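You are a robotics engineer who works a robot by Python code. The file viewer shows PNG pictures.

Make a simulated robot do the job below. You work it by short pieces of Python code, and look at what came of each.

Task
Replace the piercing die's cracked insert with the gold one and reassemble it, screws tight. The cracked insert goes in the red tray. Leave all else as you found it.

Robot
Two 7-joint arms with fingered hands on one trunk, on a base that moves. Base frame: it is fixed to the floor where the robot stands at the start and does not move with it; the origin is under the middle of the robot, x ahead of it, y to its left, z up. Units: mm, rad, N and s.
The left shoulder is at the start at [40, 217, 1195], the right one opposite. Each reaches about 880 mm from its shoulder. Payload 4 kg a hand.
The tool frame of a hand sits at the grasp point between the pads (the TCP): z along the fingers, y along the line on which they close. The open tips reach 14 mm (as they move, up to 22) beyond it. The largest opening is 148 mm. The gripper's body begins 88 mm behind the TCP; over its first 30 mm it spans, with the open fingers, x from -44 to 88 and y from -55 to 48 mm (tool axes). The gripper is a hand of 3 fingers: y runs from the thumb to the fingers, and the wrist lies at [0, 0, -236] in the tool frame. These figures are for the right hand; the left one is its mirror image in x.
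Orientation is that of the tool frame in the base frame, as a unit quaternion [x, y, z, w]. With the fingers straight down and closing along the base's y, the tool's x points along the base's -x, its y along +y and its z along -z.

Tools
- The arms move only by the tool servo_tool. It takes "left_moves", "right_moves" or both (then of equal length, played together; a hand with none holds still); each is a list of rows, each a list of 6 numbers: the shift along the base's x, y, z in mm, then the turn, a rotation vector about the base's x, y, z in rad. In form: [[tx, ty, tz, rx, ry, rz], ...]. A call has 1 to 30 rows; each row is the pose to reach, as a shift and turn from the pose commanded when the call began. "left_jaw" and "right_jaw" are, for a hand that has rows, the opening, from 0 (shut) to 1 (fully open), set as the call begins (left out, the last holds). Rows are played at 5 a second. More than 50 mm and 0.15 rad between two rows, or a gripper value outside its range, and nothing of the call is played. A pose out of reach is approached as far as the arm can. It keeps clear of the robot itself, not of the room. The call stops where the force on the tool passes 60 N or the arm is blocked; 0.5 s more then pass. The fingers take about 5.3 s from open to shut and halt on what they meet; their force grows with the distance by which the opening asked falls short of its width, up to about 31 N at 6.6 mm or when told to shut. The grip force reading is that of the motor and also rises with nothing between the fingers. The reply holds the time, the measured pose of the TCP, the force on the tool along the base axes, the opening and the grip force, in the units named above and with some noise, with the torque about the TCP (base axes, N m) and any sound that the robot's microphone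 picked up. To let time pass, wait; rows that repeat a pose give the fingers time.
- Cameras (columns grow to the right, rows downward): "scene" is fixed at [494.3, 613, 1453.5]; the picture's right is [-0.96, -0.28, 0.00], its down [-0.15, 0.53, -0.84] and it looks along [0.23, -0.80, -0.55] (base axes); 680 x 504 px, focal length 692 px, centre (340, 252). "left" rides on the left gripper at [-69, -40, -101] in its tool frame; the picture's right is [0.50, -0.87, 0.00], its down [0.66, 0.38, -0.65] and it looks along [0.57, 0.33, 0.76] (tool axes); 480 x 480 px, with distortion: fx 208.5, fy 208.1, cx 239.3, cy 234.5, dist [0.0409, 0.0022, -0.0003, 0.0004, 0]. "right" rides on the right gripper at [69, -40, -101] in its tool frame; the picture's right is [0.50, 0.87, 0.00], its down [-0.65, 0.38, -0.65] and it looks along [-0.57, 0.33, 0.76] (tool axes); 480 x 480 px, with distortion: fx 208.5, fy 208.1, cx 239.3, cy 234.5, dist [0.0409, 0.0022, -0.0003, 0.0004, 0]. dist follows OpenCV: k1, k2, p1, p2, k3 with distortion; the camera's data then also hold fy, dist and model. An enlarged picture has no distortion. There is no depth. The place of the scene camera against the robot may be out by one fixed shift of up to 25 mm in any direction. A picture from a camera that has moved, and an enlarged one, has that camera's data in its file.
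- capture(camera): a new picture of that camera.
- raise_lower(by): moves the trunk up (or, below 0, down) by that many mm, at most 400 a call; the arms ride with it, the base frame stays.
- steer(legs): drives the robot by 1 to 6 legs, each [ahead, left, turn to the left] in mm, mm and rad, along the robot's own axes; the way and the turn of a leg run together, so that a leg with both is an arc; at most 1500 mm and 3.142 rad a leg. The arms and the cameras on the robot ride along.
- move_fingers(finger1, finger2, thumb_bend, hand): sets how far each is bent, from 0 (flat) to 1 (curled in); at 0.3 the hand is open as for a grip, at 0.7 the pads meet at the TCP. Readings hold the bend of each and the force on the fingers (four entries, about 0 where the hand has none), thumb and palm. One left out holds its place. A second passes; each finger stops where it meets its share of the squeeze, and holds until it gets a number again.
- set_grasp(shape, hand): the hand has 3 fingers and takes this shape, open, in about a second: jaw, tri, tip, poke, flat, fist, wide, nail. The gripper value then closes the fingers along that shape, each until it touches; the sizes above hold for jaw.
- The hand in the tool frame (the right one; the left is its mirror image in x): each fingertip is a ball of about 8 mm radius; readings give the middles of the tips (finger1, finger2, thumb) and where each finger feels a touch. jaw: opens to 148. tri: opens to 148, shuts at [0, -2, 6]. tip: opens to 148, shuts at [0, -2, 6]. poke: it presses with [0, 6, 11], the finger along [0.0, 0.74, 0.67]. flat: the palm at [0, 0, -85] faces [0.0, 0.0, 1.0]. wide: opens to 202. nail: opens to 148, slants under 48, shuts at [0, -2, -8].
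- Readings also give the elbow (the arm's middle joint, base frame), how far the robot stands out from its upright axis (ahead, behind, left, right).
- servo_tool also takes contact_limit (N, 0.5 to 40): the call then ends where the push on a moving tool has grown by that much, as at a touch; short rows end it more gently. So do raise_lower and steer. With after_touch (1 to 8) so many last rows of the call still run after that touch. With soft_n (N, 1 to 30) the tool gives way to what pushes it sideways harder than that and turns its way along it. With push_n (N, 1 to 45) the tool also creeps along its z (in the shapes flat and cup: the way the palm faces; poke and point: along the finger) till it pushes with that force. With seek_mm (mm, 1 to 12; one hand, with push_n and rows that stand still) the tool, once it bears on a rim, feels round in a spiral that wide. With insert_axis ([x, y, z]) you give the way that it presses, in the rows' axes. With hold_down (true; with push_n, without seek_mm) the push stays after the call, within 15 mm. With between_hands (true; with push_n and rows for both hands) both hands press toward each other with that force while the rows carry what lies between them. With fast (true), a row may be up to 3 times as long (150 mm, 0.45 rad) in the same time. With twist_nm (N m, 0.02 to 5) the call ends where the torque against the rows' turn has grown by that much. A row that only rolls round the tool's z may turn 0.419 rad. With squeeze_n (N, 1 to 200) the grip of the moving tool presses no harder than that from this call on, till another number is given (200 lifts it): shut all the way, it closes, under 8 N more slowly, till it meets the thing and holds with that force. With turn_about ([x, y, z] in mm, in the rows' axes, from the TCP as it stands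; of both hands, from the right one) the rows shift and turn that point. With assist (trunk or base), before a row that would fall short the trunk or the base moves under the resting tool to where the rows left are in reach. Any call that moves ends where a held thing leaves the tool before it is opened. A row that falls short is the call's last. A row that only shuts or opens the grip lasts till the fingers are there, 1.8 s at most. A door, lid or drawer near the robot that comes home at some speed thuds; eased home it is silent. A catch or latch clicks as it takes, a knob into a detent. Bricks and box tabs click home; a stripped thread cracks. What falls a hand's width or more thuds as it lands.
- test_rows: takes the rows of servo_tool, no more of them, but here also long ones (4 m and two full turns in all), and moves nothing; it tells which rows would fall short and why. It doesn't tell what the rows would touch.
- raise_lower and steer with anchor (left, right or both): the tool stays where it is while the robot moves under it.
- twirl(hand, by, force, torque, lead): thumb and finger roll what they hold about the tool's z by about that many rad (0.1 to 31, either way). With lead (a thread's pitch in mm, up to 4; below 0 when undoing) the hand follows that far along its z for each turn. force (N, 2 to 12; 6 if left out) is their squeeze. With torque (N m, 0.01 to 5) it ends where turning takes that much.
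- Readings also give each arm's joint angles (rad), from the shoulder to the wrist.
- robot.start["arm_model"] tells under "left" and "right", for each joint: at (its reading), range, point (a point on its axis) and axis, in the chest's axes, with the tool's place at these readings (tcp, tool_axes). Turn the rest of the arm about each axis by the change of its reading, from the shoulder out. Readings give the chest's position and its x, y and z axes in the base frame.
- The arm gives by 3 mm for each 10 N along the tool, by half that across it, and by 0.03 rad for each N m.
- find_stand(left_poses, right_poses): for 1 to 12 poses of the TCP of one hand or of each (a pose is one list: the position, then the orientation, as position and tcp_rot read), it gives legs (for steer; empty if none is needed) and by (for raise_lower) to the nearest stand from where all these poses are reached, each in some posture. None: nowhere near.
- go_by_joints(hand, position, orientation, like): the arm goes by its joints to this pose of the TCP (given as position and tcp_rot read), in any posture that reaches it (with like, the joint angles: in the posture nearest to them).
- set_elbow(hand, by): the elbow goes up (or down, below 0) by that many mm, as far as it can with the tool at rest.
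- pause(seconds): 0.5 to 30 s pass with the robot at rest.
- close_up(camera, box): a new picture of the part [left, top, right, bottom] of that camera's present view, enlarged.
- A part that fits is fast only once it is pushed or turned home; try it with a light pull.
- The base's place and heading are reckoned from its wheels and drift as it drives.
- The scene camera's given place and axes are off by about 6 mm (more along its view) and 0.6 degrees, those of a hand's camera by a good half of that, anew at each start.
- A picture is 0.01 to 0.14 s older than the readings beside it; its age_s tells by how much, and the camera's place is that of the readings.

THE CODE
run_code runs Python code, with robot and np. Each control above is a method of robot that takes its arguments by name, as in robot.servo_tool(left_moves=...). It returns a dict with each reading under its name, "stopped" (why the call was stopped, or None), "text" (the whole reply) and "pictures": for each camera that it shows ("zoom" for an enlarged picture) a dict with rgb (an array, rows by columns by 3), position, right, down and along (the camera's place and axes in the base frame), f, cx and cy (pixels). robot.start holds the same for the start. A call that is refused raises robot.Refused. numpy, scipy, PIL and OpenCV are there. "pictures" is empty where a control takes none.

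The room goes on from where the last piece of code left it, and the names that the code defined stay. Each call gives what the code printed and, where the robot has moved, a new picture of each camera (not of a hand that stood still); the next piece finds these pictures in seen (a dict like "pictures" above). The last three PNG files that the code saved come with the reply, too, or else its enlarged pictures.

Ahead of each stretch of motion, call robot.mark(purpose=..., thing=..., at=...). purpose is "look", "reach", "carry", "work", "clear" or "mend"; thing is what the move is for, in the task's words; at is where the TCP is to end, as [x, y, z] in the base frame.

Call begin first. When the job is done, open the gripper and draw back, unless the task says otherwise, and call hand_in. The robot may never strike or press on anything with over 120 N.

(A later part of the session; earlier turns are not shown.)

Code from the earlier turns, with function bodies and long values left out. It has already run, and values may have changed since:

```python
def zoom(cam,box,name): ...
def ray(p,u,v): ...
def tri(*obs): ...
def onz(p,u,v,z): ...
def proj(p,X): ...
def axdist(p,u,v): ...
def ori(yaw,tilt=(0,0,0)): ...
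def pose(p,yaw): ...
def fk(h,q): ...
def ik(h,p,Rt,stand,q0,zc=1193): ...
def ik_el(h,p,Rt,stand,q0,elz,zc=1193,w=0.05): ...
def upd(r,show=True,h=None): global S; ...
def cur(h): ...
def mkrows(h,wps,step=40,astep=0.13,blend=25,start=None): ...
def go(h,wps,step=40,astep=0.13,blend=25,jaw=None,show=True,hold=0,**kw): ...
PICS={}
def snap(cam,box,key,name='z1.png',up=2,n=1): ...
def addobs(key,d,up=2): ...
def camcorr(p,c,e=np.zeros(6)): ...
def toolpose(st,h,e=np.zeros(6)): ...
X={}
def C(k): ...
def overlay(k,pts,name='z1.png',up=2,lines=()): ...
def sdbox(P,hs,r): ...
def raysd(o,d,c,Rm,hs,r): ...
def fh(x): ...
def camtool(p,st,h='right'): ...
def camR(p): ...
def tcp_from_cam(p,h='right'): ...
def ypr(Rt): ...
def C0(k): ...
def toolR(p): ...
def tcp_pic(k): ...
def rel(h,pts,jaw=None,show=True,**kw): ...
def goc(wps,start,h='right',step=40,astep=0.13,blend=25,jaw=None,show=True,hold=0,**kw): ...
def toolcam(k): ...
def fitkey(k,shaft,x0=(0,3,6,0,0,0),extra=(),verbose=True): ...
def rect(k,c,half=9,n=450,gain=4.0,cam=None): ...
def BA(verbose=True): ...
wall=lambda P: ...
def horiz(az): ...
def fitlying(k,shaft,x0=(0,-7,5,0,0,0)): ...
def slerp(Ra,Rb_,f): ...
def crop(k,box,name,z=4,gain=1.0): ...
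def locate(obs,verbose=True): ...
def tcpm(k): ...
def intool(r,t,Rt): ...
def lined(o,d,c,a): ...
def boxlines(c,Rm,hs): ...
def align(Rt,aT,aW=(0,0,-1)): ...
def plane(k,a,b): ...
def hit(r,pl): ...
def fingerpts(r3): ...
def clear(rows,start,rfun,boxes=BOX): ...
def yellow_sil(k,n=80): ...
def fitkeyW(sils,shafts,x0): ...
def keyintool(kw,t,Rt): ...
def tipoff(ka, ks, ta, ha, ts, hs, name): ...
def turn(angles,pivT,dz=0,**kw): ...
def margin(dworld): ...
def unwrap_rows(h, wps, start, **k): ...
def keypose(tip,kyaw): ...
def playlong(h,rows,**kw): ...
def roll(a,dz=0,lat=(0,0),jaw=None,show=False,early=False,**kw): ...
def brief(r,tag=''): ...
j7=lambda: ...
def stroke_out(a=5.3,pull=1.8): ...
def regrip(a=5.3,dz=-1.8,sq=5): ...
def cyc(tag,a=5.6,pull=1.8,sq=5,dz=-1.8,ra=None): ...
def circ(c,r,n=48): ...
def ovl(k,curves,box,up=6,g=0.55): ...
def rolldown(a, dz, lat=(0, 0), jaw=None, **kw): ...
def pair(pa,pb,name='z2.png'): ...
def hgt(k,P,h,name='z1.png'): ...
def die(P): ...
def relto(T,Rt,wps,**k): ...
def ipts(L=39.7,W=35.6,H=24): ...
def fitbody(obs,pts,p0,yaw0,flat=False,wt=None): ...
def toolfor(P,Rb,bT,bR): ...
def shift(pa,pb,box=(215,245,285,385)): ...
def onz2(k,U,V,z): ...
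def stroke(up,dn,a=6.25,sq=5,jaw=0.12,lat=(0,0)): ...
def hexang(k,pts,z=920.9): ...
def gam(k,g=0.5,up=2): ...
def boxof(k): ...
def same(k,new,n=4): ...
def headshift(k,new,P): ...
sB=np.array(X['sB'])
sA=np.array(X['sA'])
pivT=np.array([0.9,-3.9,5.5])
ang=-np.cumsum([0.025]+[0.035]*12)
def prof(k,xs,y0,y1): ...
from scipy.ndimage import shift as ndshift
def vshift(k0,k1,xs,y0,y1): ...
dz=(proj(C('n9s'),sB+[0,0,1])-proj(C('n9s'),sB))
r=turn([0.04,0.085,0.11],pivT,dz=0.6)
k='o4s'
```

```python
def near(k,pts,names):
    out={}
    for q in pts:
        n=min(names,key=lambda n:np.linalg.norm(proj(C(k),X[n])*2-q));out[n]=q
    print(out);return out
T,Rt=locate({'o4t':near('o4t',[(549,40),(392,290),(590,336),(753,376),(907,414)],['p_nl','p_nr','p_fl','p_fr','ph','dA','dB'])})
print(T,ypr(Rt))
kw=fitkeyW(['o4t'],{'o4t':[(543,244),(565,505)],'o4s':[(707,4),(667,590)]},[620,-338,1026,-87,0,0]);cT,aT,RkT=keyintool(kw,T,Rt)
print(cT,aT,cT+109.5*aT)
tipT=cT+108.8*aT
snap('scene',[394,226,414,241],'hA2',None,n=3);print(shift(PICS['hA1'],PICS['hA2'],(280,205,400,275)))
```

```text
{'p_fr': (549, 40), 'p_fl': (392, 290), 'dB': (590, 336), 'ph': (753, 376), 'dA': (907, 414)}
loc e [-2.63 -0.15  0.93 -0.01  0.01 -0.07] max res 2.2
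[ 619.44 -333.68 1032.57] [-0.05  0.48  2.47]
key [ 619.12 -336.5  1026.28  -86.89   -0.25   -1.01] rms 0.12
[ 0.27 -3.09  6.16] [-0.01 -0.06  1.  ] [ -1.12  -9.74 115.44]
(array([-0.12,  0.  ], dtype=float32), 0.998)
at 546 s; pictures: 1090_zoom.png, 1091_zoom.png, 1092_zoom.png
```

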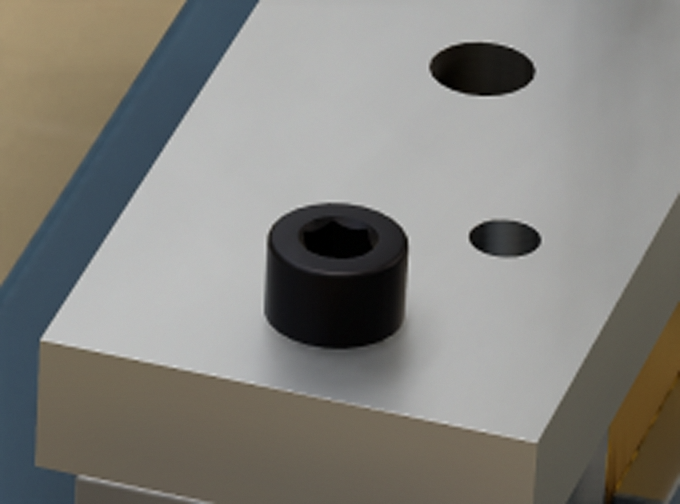

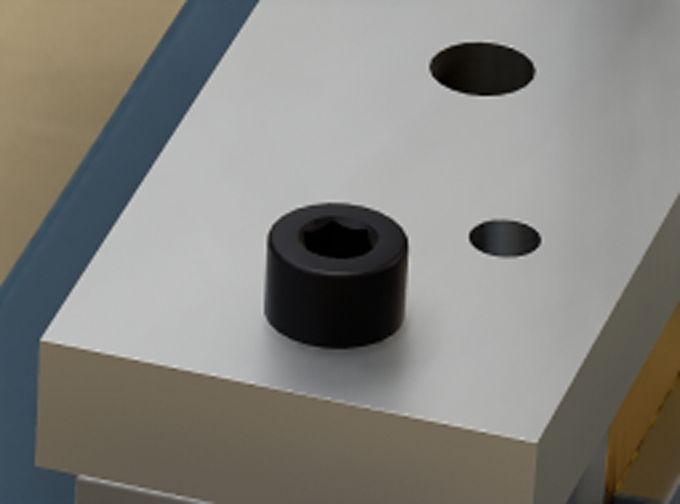

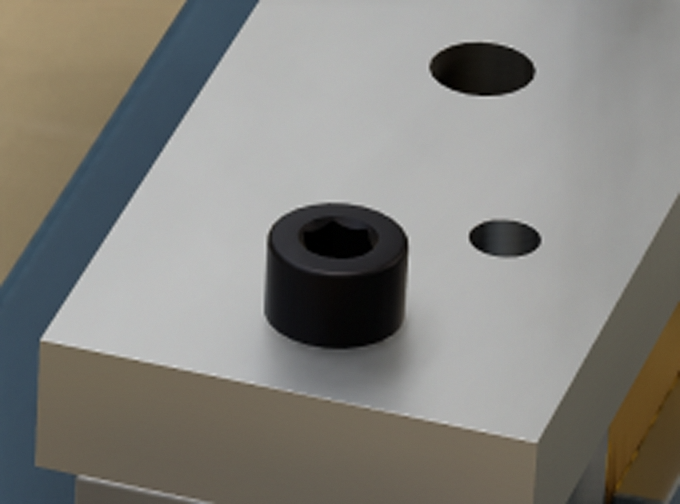

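```python
r=rel('right',[[0,0,2.5],[0,0,6],[0,0,10]],contact_limit=9,show=False);brief(r,'lift')
assert not r['stopped'] and r['right_force'][2]>-3 and r['right_gripper_width']>48
T2=T+[0,0,10]
wps=[keypose(sB+[1,8,14],-72),keypose(sA+[0,-2,15],44),keypose(sA+[0,0,4],51)]
rows=mkrows('right',wps,25,0.135,10,start=(T2,Rt));print(len(rows))
t=robot.test_rows(right_moves=rows)['text'];print(t);assert t.startswith('every')
r=rel('right',rows)
SA=[385,214,425,244]
snap('right',[200,115,260,175],'p1t',None,n=3);gam('p1t',0.6).save('z1.png')
snap('scene',SA,'p1s',None,n=3);gam('p1s',0.5).save('z3.png')
print(proj(C('p1t'),sA)*2,proj(C('p1s'),sA)*2)
```

```text
lift t 547.2 [621.1, -334.2, 1041.4] j7 2.269 F [-0.6, 0.9, -1.1] Mz -0.03 w 52.4 ff [17.0, 17.4, 0.0, 0.0, 8.9, 0.1] [[10.1, 12.0, 5.2], [-7.8, 12.2, 5.3], [-0.3, -44.8, 6.1]] None  []
20
every row is in reach
right fingertips at the last pose, as now bent (base frame): [[632.0, -266.0, 1034.0], [611.0, -248.0, 1034.0], [663.0, -210.0, 1030.0]]
t 551.7 stopped: None
  right [628.8, -247.6, 1039.8] ypr [137.81   1.92  -3.07] F [-0.8, 0.4, -0.1] M [0.0, 0.0, -0.02] w 52.6 gf 18.4
    tips [[15.4, 11.8, 5.6], [-12.5, 13.4, 7.1], [-0.5, -50.6, 5.9]] bend [0.64, 0.65, 0.47] ff [16.9, 17.4, 0.1, 0.0, 8.7, 0.0] q [1.874, 0.611, -1.457, 2.032, -1.944, 2.189, 0.136]
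    {'right_touch': [[10.4, 12.9, 6.1], [-7.6, 12.1, 5.9], [-0.7, -44.5, 6.0]], "right joints allow a turn about the tool's z of": [3.142, -3.142]}
[455.86 549.91] [641.8  617.74]
at 552 s; pictures: scene, right, z1.png, z3.png
```

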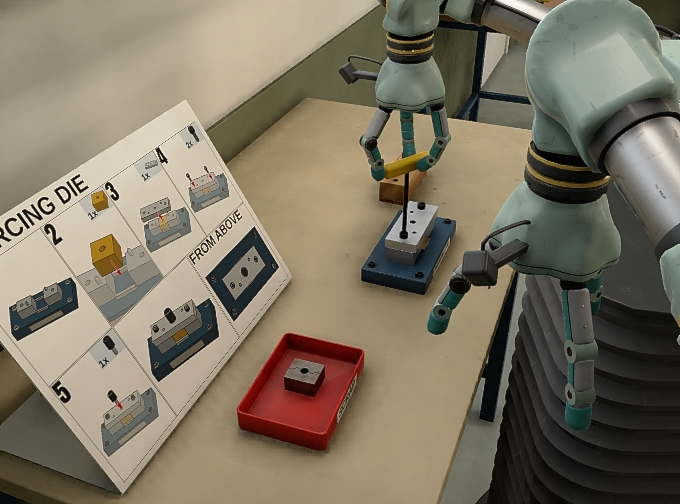

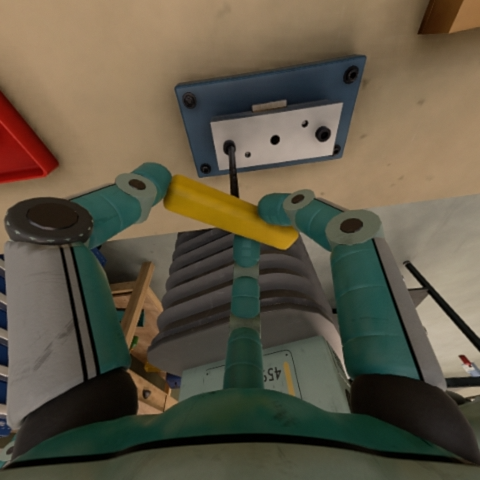

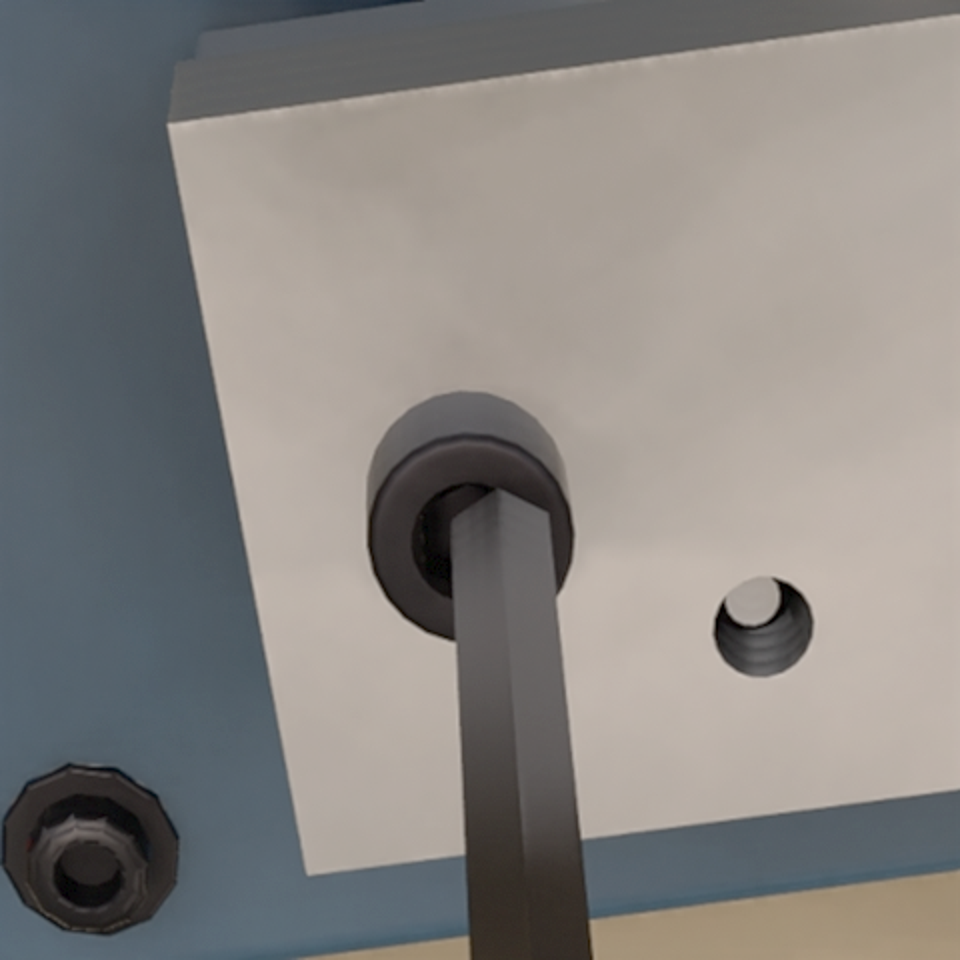

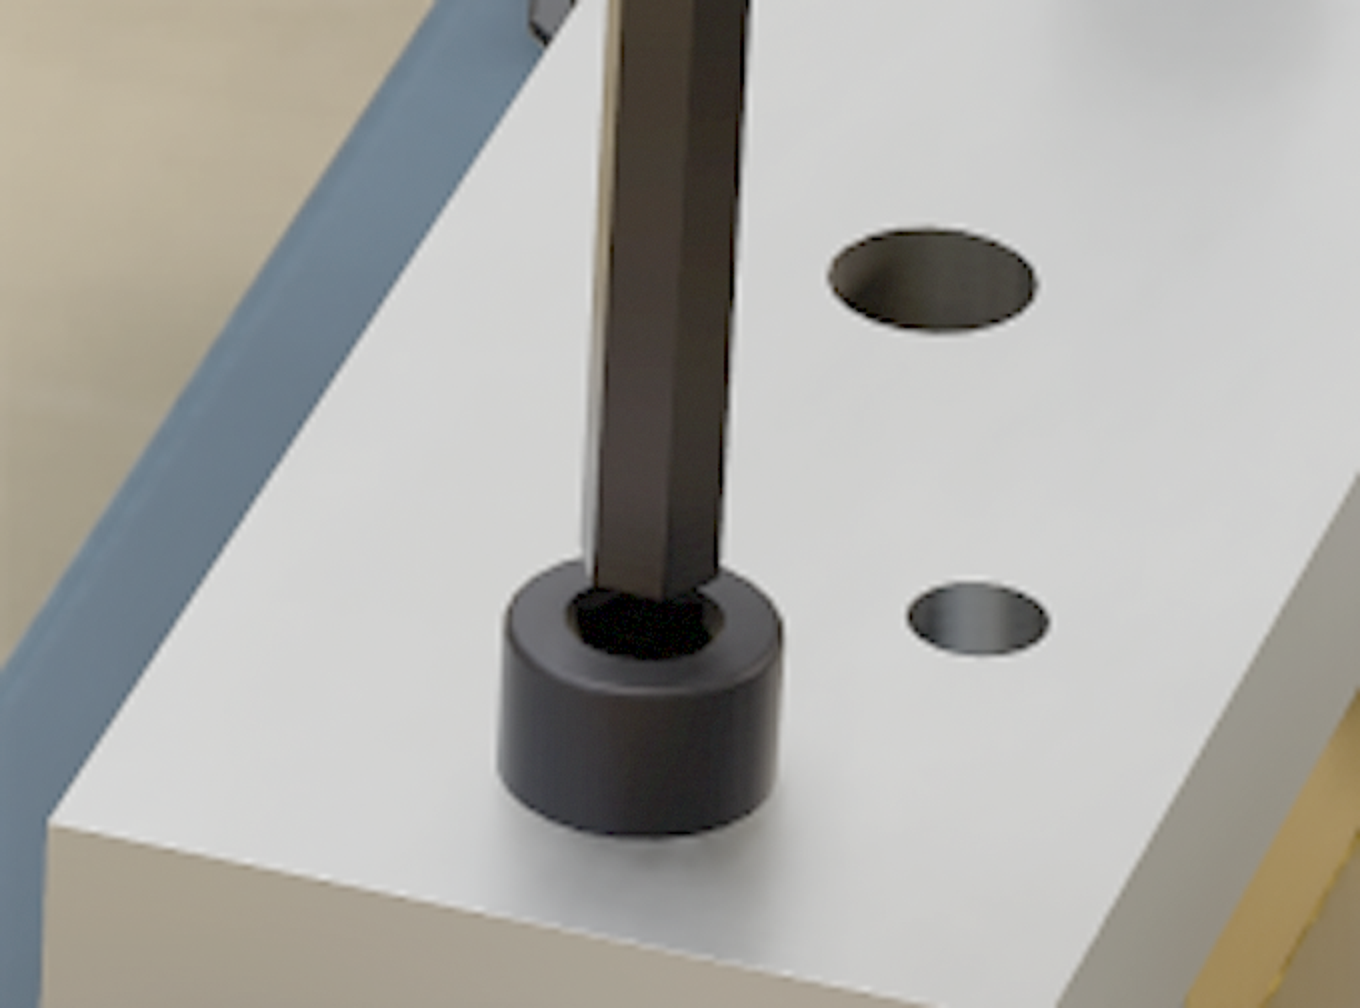

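```python
d=tipoff('p1t','p1s',(501,545),(471.5,539),(650,569),(644,619),'sA')
hexang('p1t',[(450,520),(498,488),(549,513)],924)
dz_=min(0,d[2]+1.0)
r=rel('right',[[d[0]*.6,d[1]*.6,dz_*.5],[d[0],d[1],dz_]],show=False);brief(r)
snap('right',[200,115,260,175],'p2t',None,n=3);gam('p2t',0.6).save('z1.png')
snap('scene',SA,'p2s',None,n=3);gam('p2s',0.5).save('z3.png')
```

```text
offset [-0.03  1.76 -1.73] res px [ 1.94  2.78 -2.54  0.8 ]
[49.4 50.8] [3.55 3.5 ] corner angle 50.1
 t 552.2 [628.6, -245.3, 1038.8] j7 0.14 F [0.1, 0.3, -0.3] Mz 0.03 w 52.6 ff [16.9, 17.4, 0.1, 0.0, 8.7, 0.0] [[9.7, 13.2, 5.6], [-8.6, 12.3, 5.5], [-0.1, -45.0, 5.6]] None  []
at 552 s; pictures: scene, z1.png, z3.png
```

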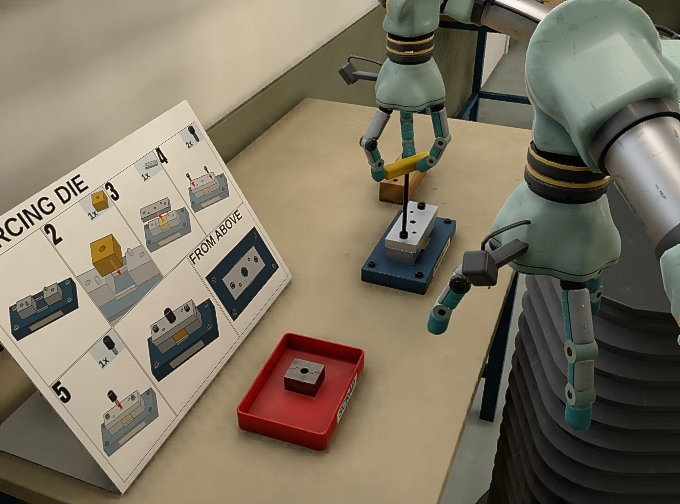

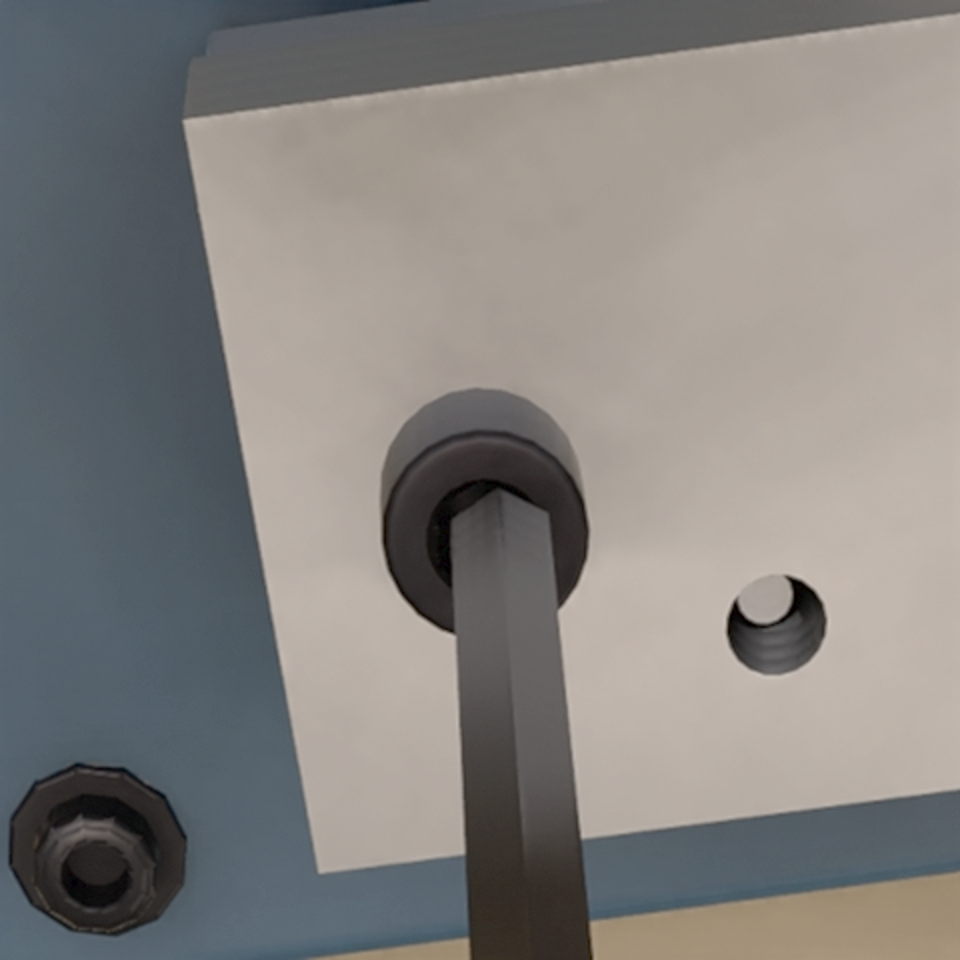

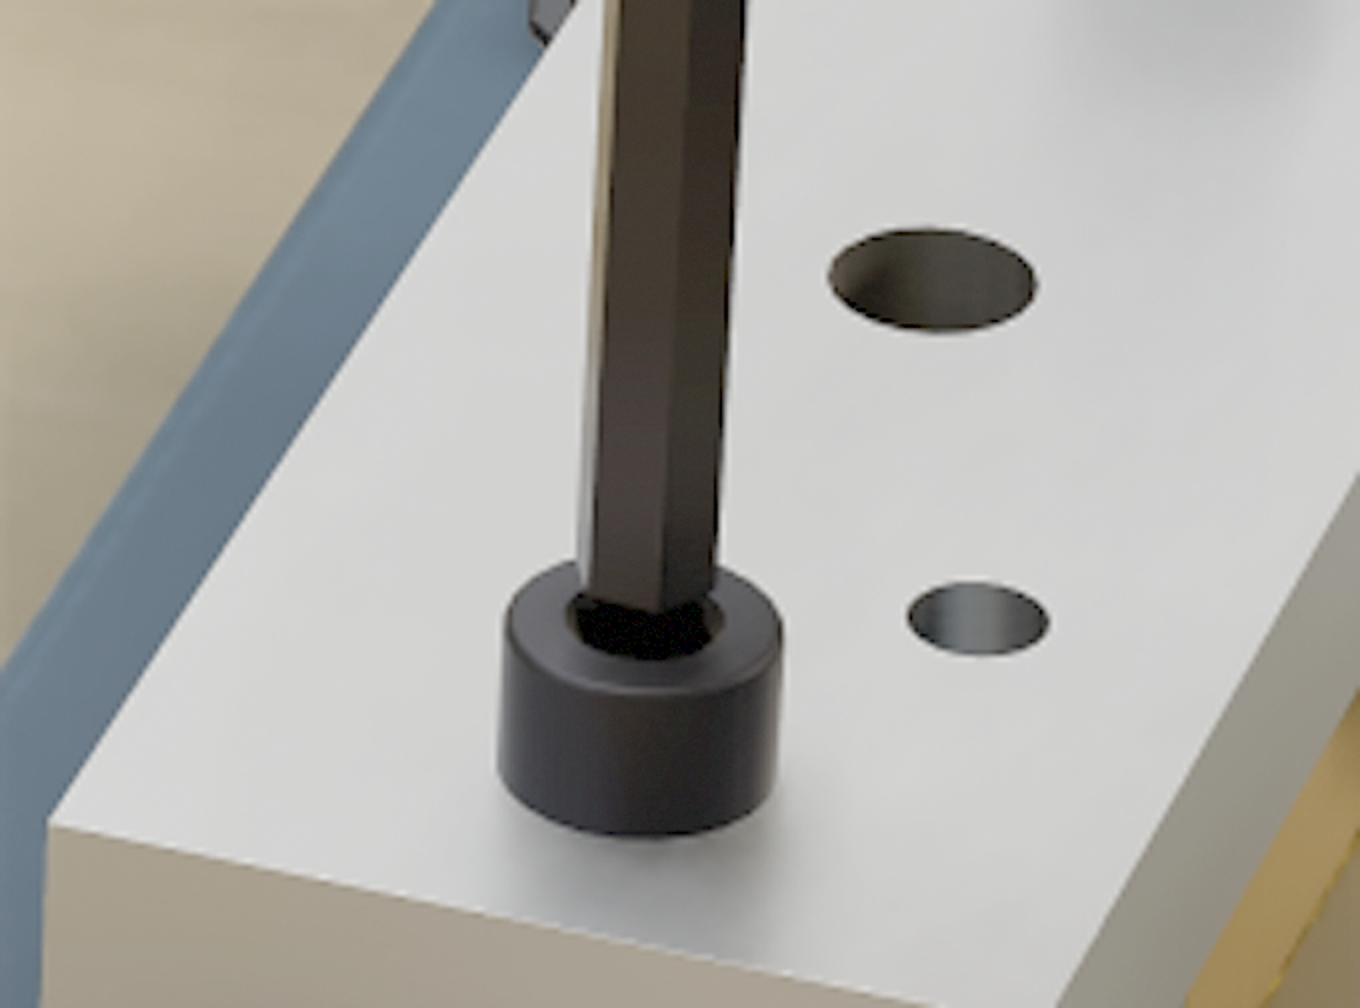

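```python
d=tipoff('p2t','p2s',(501,545),(486,536),(646,580),(644,619),'sA')
r=rel('right',[[d[0]+0.05,d[1],-0.9]],show=False);brief(r)
snap('right',[200,115,260,175],'p3t',None,n=3);gam('p3t',0.6).save('z1.png')
snap('scene',SA,'p3s',None,n=3);gam('p3s',0.5).save('z3.png')
```

```text
offset [-0.03  0.8  -1.7 ] res px [ 1.9   2.72 -2.49  0.77]
 t 552.8 [628.1, -242.4, 1038.1] j7 0.143 F [0.7, -0.5, 0.1] Mz 0.02 w 52.6 ff [16.8, 17.5, 0.1, 0.1, 8.6, 0.0] [[10.0, 12.1, 6.2], [-8.3, 11.8, 6.2], [-1.0, -46.2, 6.1]] None  []
at 553 s; pictures: scene, z1.png, z3.png
```

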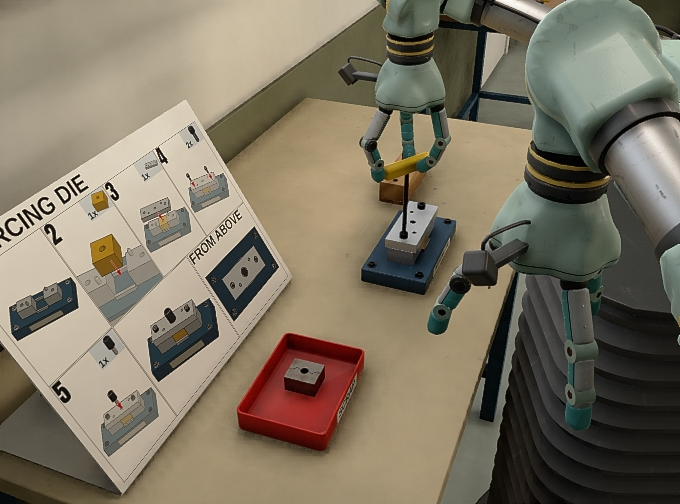

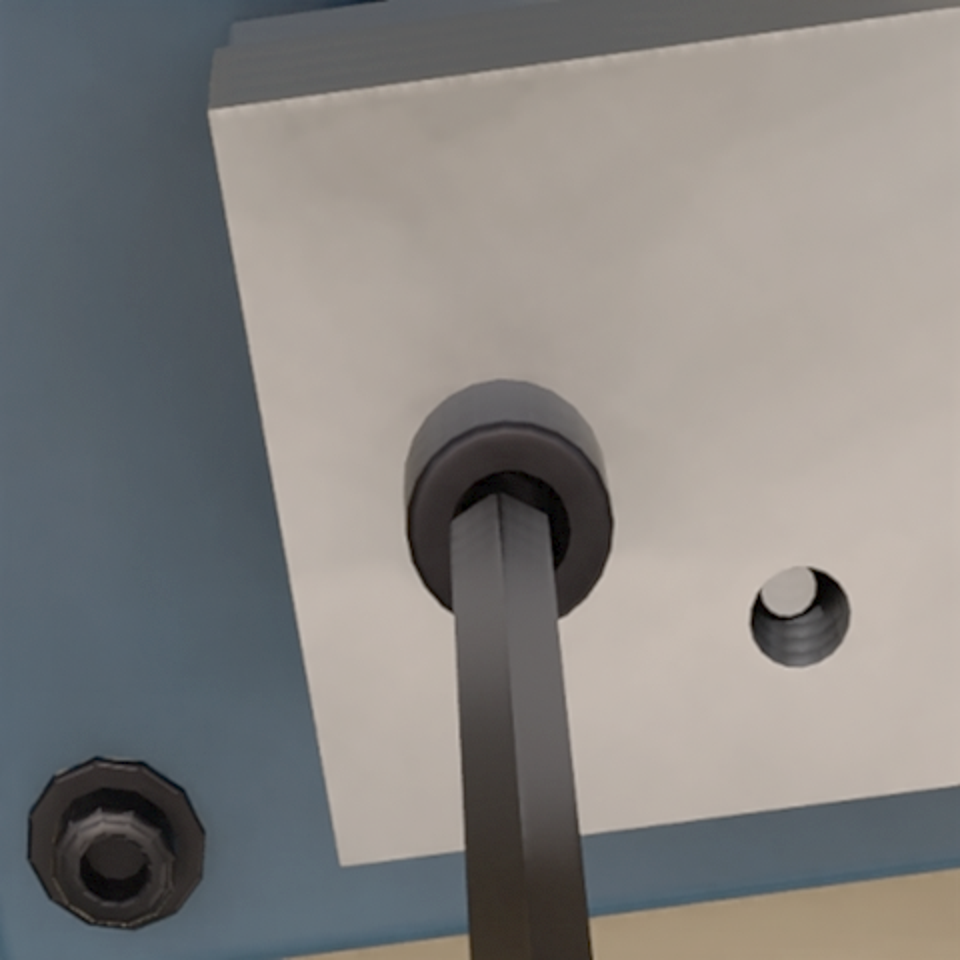

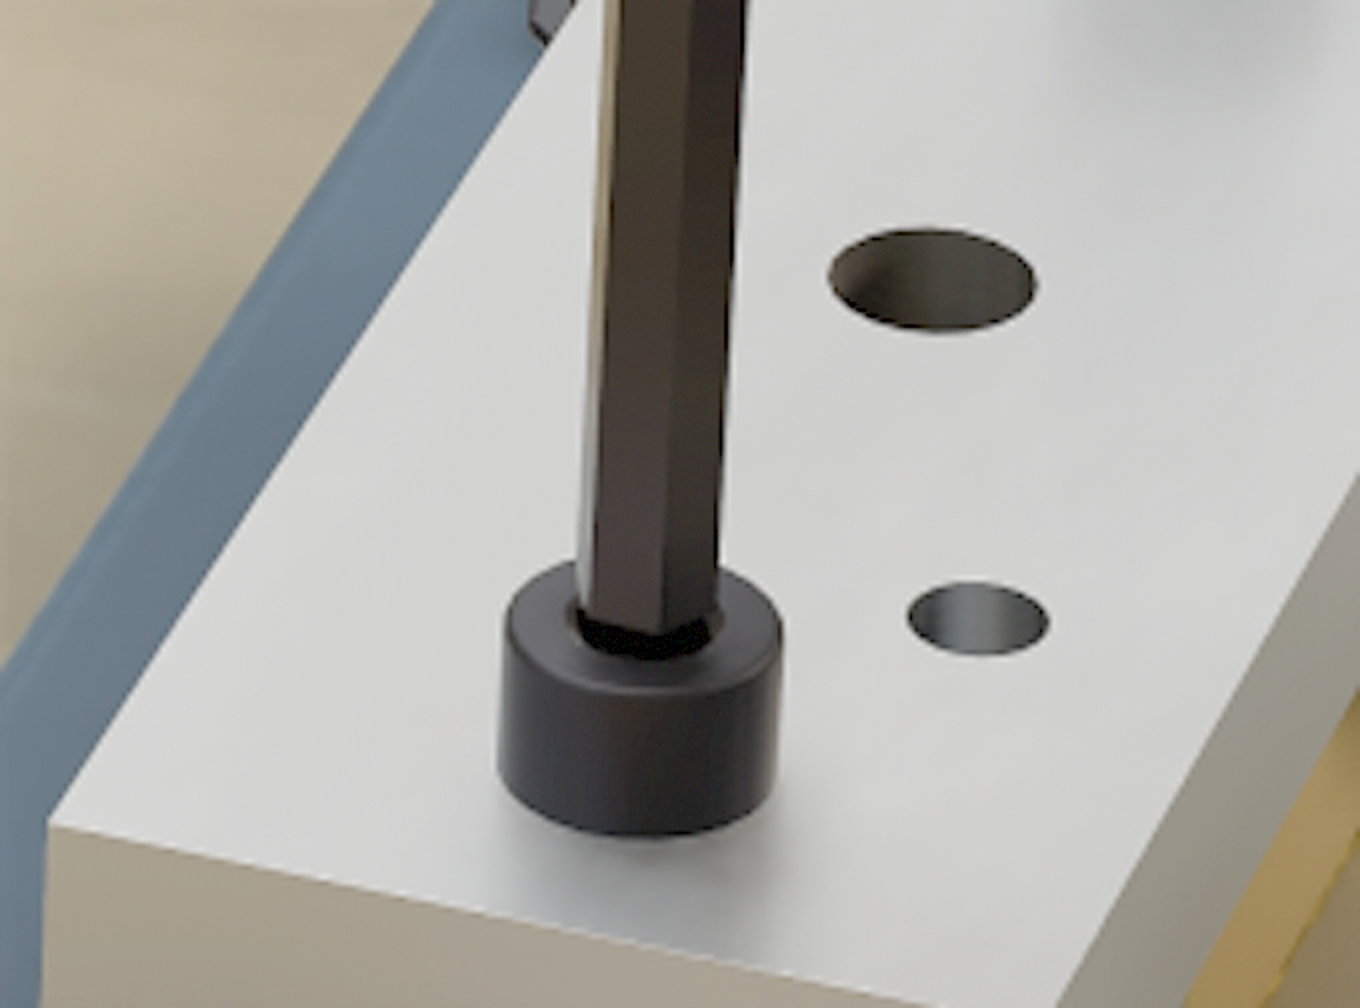

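```python
d=tipoff('p3t','p3s',(501,546),(510,527),(646,603),(644,619),'sA')
dx,dy=d[0],d[1]-0.1
r=rel('right',[[dx,dy,z] for z in (0,-0.4,-1.0,-1.8,-2.7,-3.7,-4.7,-5.7,-6.6,-7.2)],contact_limit=4,show=False);brief(r)
snap('right',[200,115,260,175],'p4t',None,n=3);gam('p4t',0.6).save('z1.png')
snap('scene',SA,'p4s',None,n=3);gam('p4s',0.5).save('z3.png')
```

```text
offset [ 0.3  -0.83 -1.47] res px [ 1.8   2.57 -2.36  0.75]
 t 554.9 [629.7, -244.3, 1032.0] j7 0.148 F [-0.1, 0.2, 1.3] Mz 0.0 w 52.6 ff [17.1, 17.6, 0.0, 0.0, 8.7, 0.1] [[10.7, 13.1, 5.7], [-8.2, 11.7, 5.9], [-0.8, -45.4, 6.6]] None  []
at 555 s; pictures: scene, right, z1.png, z3.png
```

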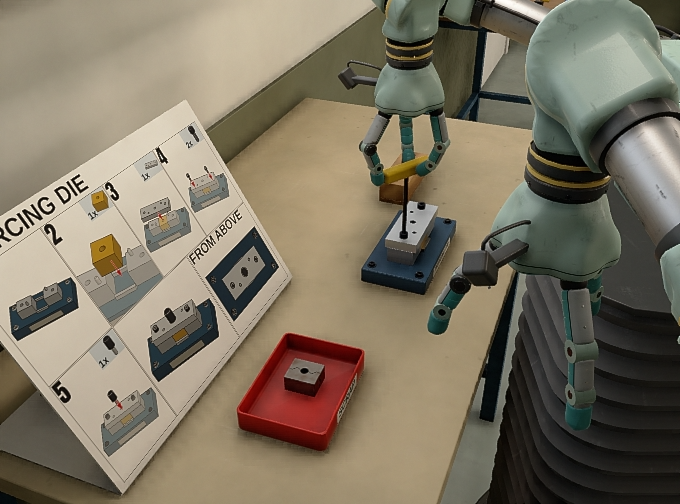

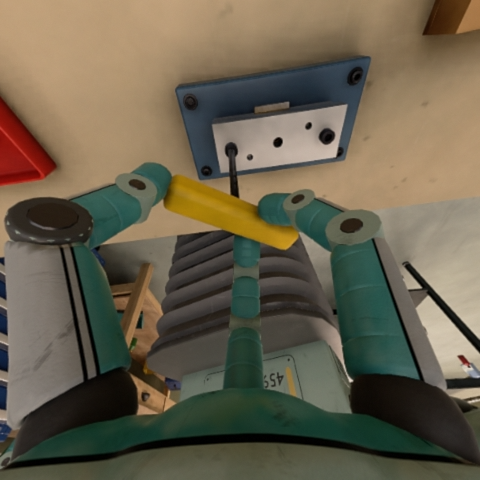

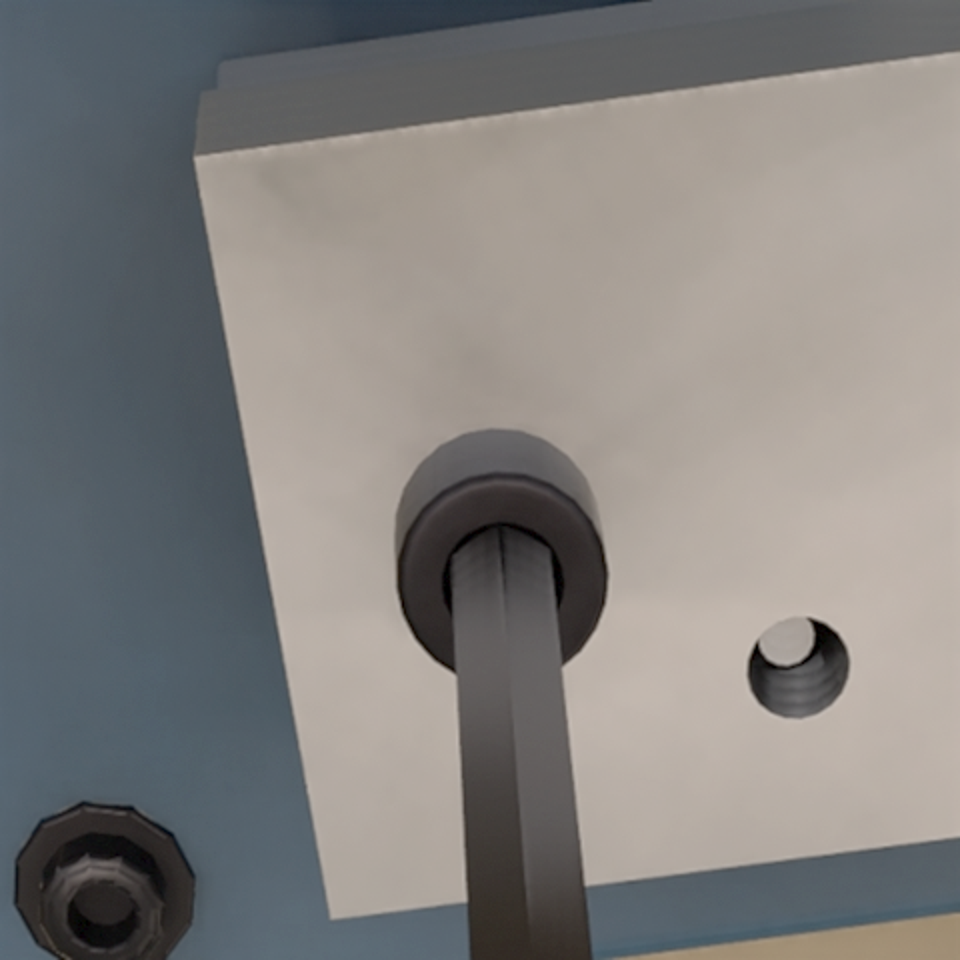

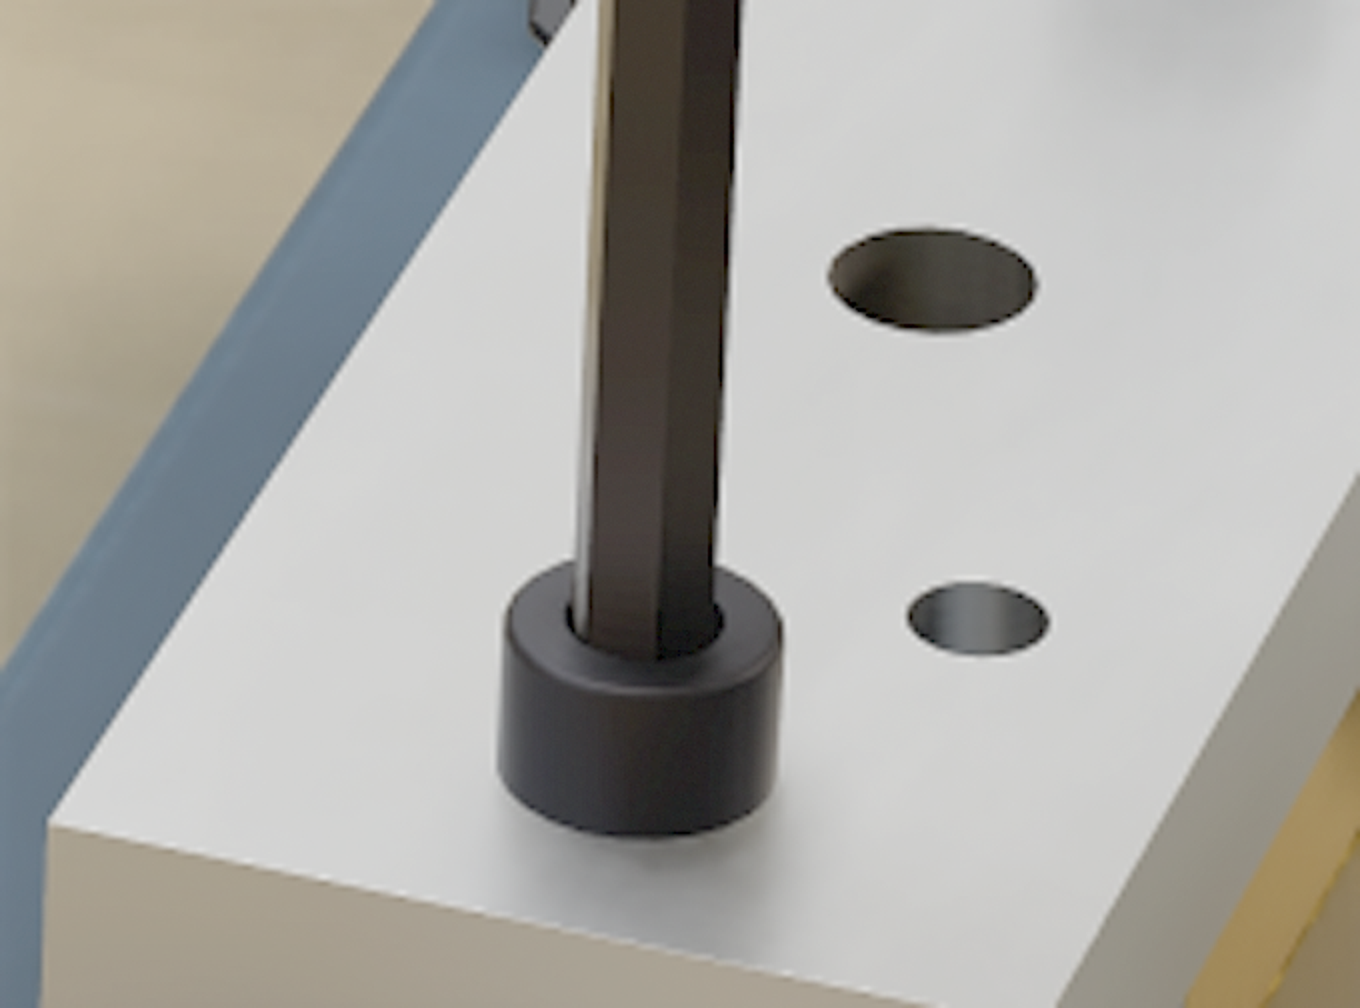

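```python
robot.mark(purpose='work',thing='second screw: tighten with the hex key',at=[629,-241,1032])
pivT=np.array([0.4,-3.1,6.0])
ang=-np.cumsum([0.05]+[0.1]*6+[0.07]*4+[0.05]*4+[0.035]*12)
r=turn(ang,pivT,dz=-0.2,twist_nm=0.33)
snap('right',[140,110,300,270],'p5t',None,n=2);gam('p5t',0.7).save('z1.png')
snap('scene',SA,'p5s',None,n=3);gam('p5s',0.5).save('z3.png')
def sinkA(k): print(k,'rimL',vshift('p4s',k,(266,295),326,350),'backR',vshift('p4s',k,(367,386),282,312),'backL',vshift('p4s',k,(262,280),276,300))
sinkA('p5s');print(r['text'][-300:])
```

```text
t 563.4 stopped: None
  right [630.2, -241.3, 1031.8] ypr [49.39  3.07  1.74] F [-0.5, -1.1, 3.4] M [-0.1, -0.05, 0.29] w 52.5 gf 17.8
    tips [[16.0, 12.1, 6.0], [-11.1, 12.8, 5.9], [-0.5, -50.6, 5.9]] bend [0.64, 0.65, 0.47] ff [19.7, 15.5, 0.1, 0.1, 10.3, 0.0] q [1.677, 0.616, -1.213, 2.046, -2.124, 2.36, 1.604]
    {'right_touch': [[10.7, 12.3, 5.9], [-6.7, 11.8, 5.8], [-0.2, -45.5, 5.9]], "right joints allow a turn about the tool's z of": [1.745, -4.712]}
p5s rimL (np.float64(2.4), np.float64(0.9782)) backR (np.float64(2.25), np.float64(0.9977)) backL (np.float64(2.15), np.float64(0.9966))
about the tool's z of: [1.745, -4.712]
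trunk travel left (down, up): [-297.0, 208.0]
robot x, y, heading: [213.8, -218.3, 0.273]
stands out: [464.0, 276.0, 594.0, 476.0]
chest position: [217.4, -214.7, 1126.6]
chest axes: [[0.9632, 0.2687, -0.0036], [-0.2687, 0.9632, -0.0004], [0.0033, 0.0014, 1.0]]
at 563 s; pictures: scene, right, z1.png, z3.png
```

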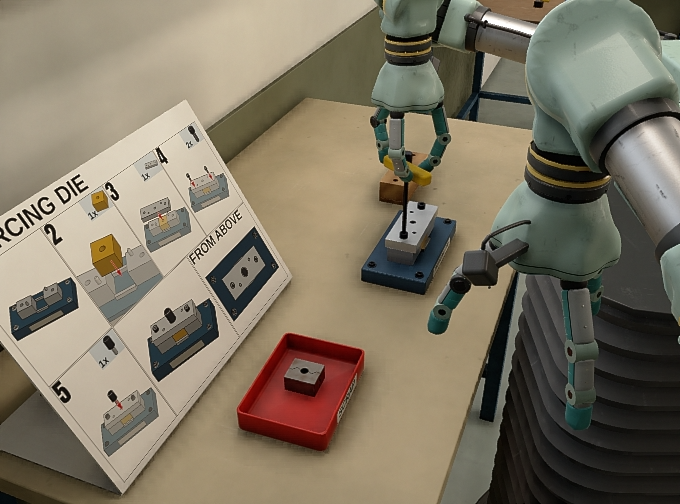

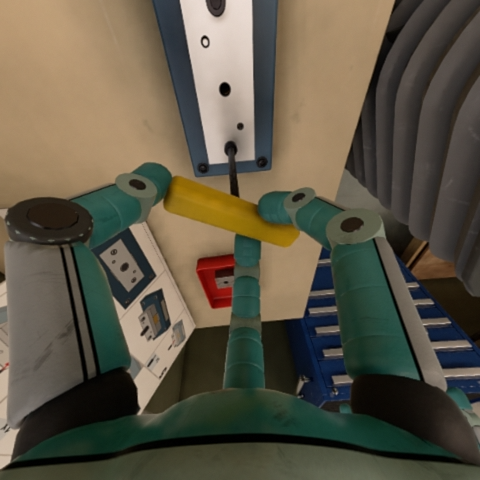

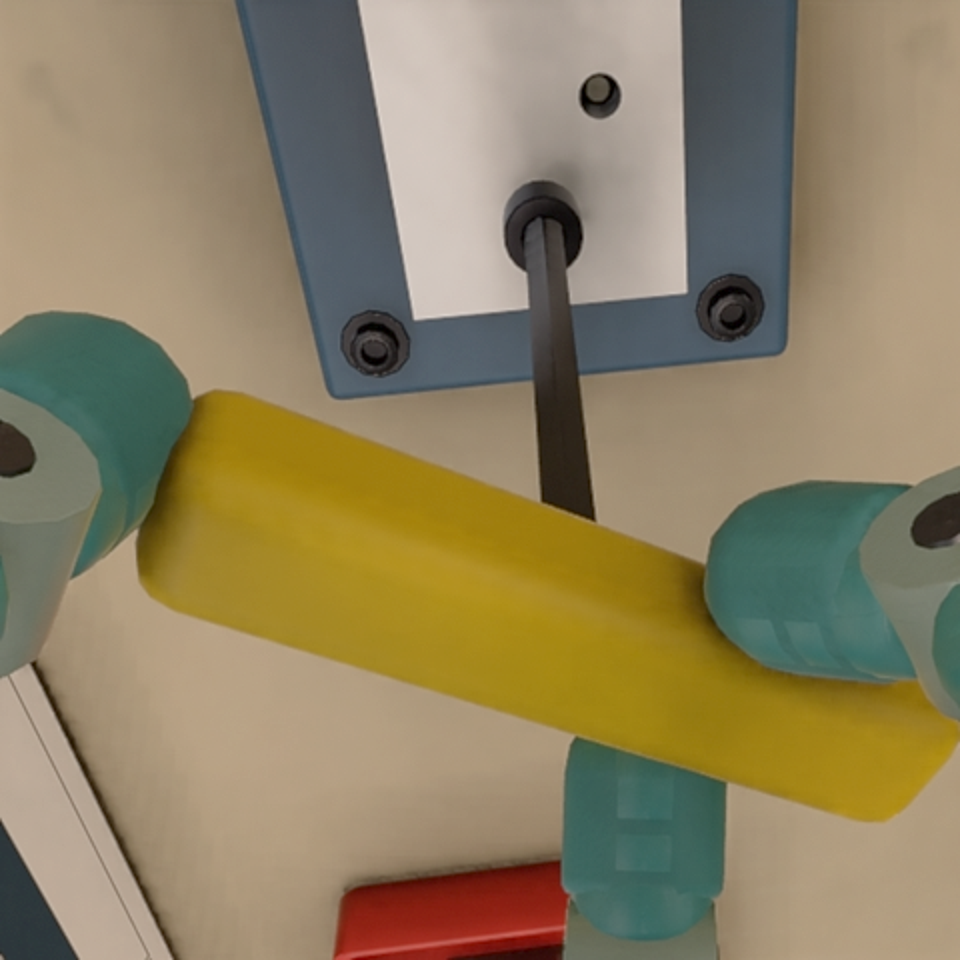

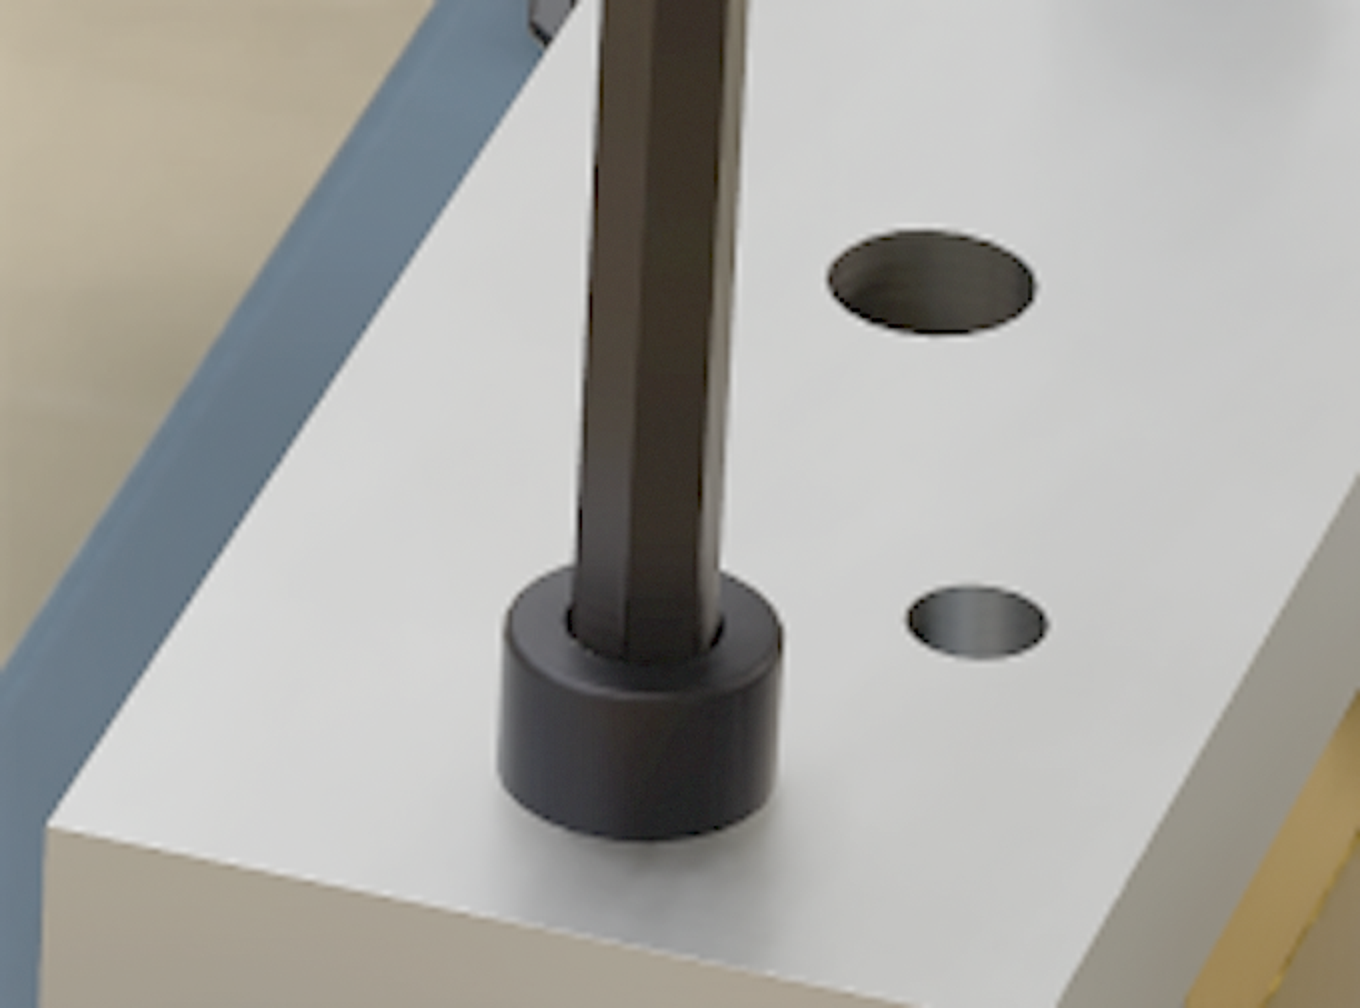

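```python
r=turn(-np.cumsum([0.03,0.035,0.035,0.035,0.03]),pivT,dz=0,twist_nm=0.2)
snap('right',[140,110,300,270],'p6t',None,n=2);gam('p6t',0.7).save('z1.png')
snap('scene',SA,'p6s',None,n=3);sinkA('p6s');print([k for k in r if k not in robot.start])
```

```text
t 564.9 stopped: None
  right [630.1, -241.2, 1031.6] ypr [40.09  2.56  1.99] F [-1.3, -0.8, 2.8] M [0.03, 0.02, 0.43] w 52.2 gf 18.0
    tips [[16.0, 12.1, 6.0], [-11.1, 12.8, 5.9], [0.2, -51.0, 4.5]] bend [0.64, 0.66, 0.46] ff [21.1, 15.9, 0.1, 0.0, 9.9, 0.1] q [1.662, 0.614, -1.189, 2.054, -2.152, 2.382, 1.759]
    {'right_touch': [[11.4, 13.0, 6.5], [-7.6, 11.9, 5.4], [0.4, -45.6, 4.7]], "right joints allow a turn about the tool's z of": [1.571, -4.887]}
p6s rimL (np.float64(2.5), np.float64(0.9787)) backR (np.float64(2.4), np.float64(0.9977)) backL (np.float64(2.2), np.float64(0.9971))
['right_touch', "right joints allow a turn about the tool's z of"]
at 565 s; pictures: scene, right, z1.png
```

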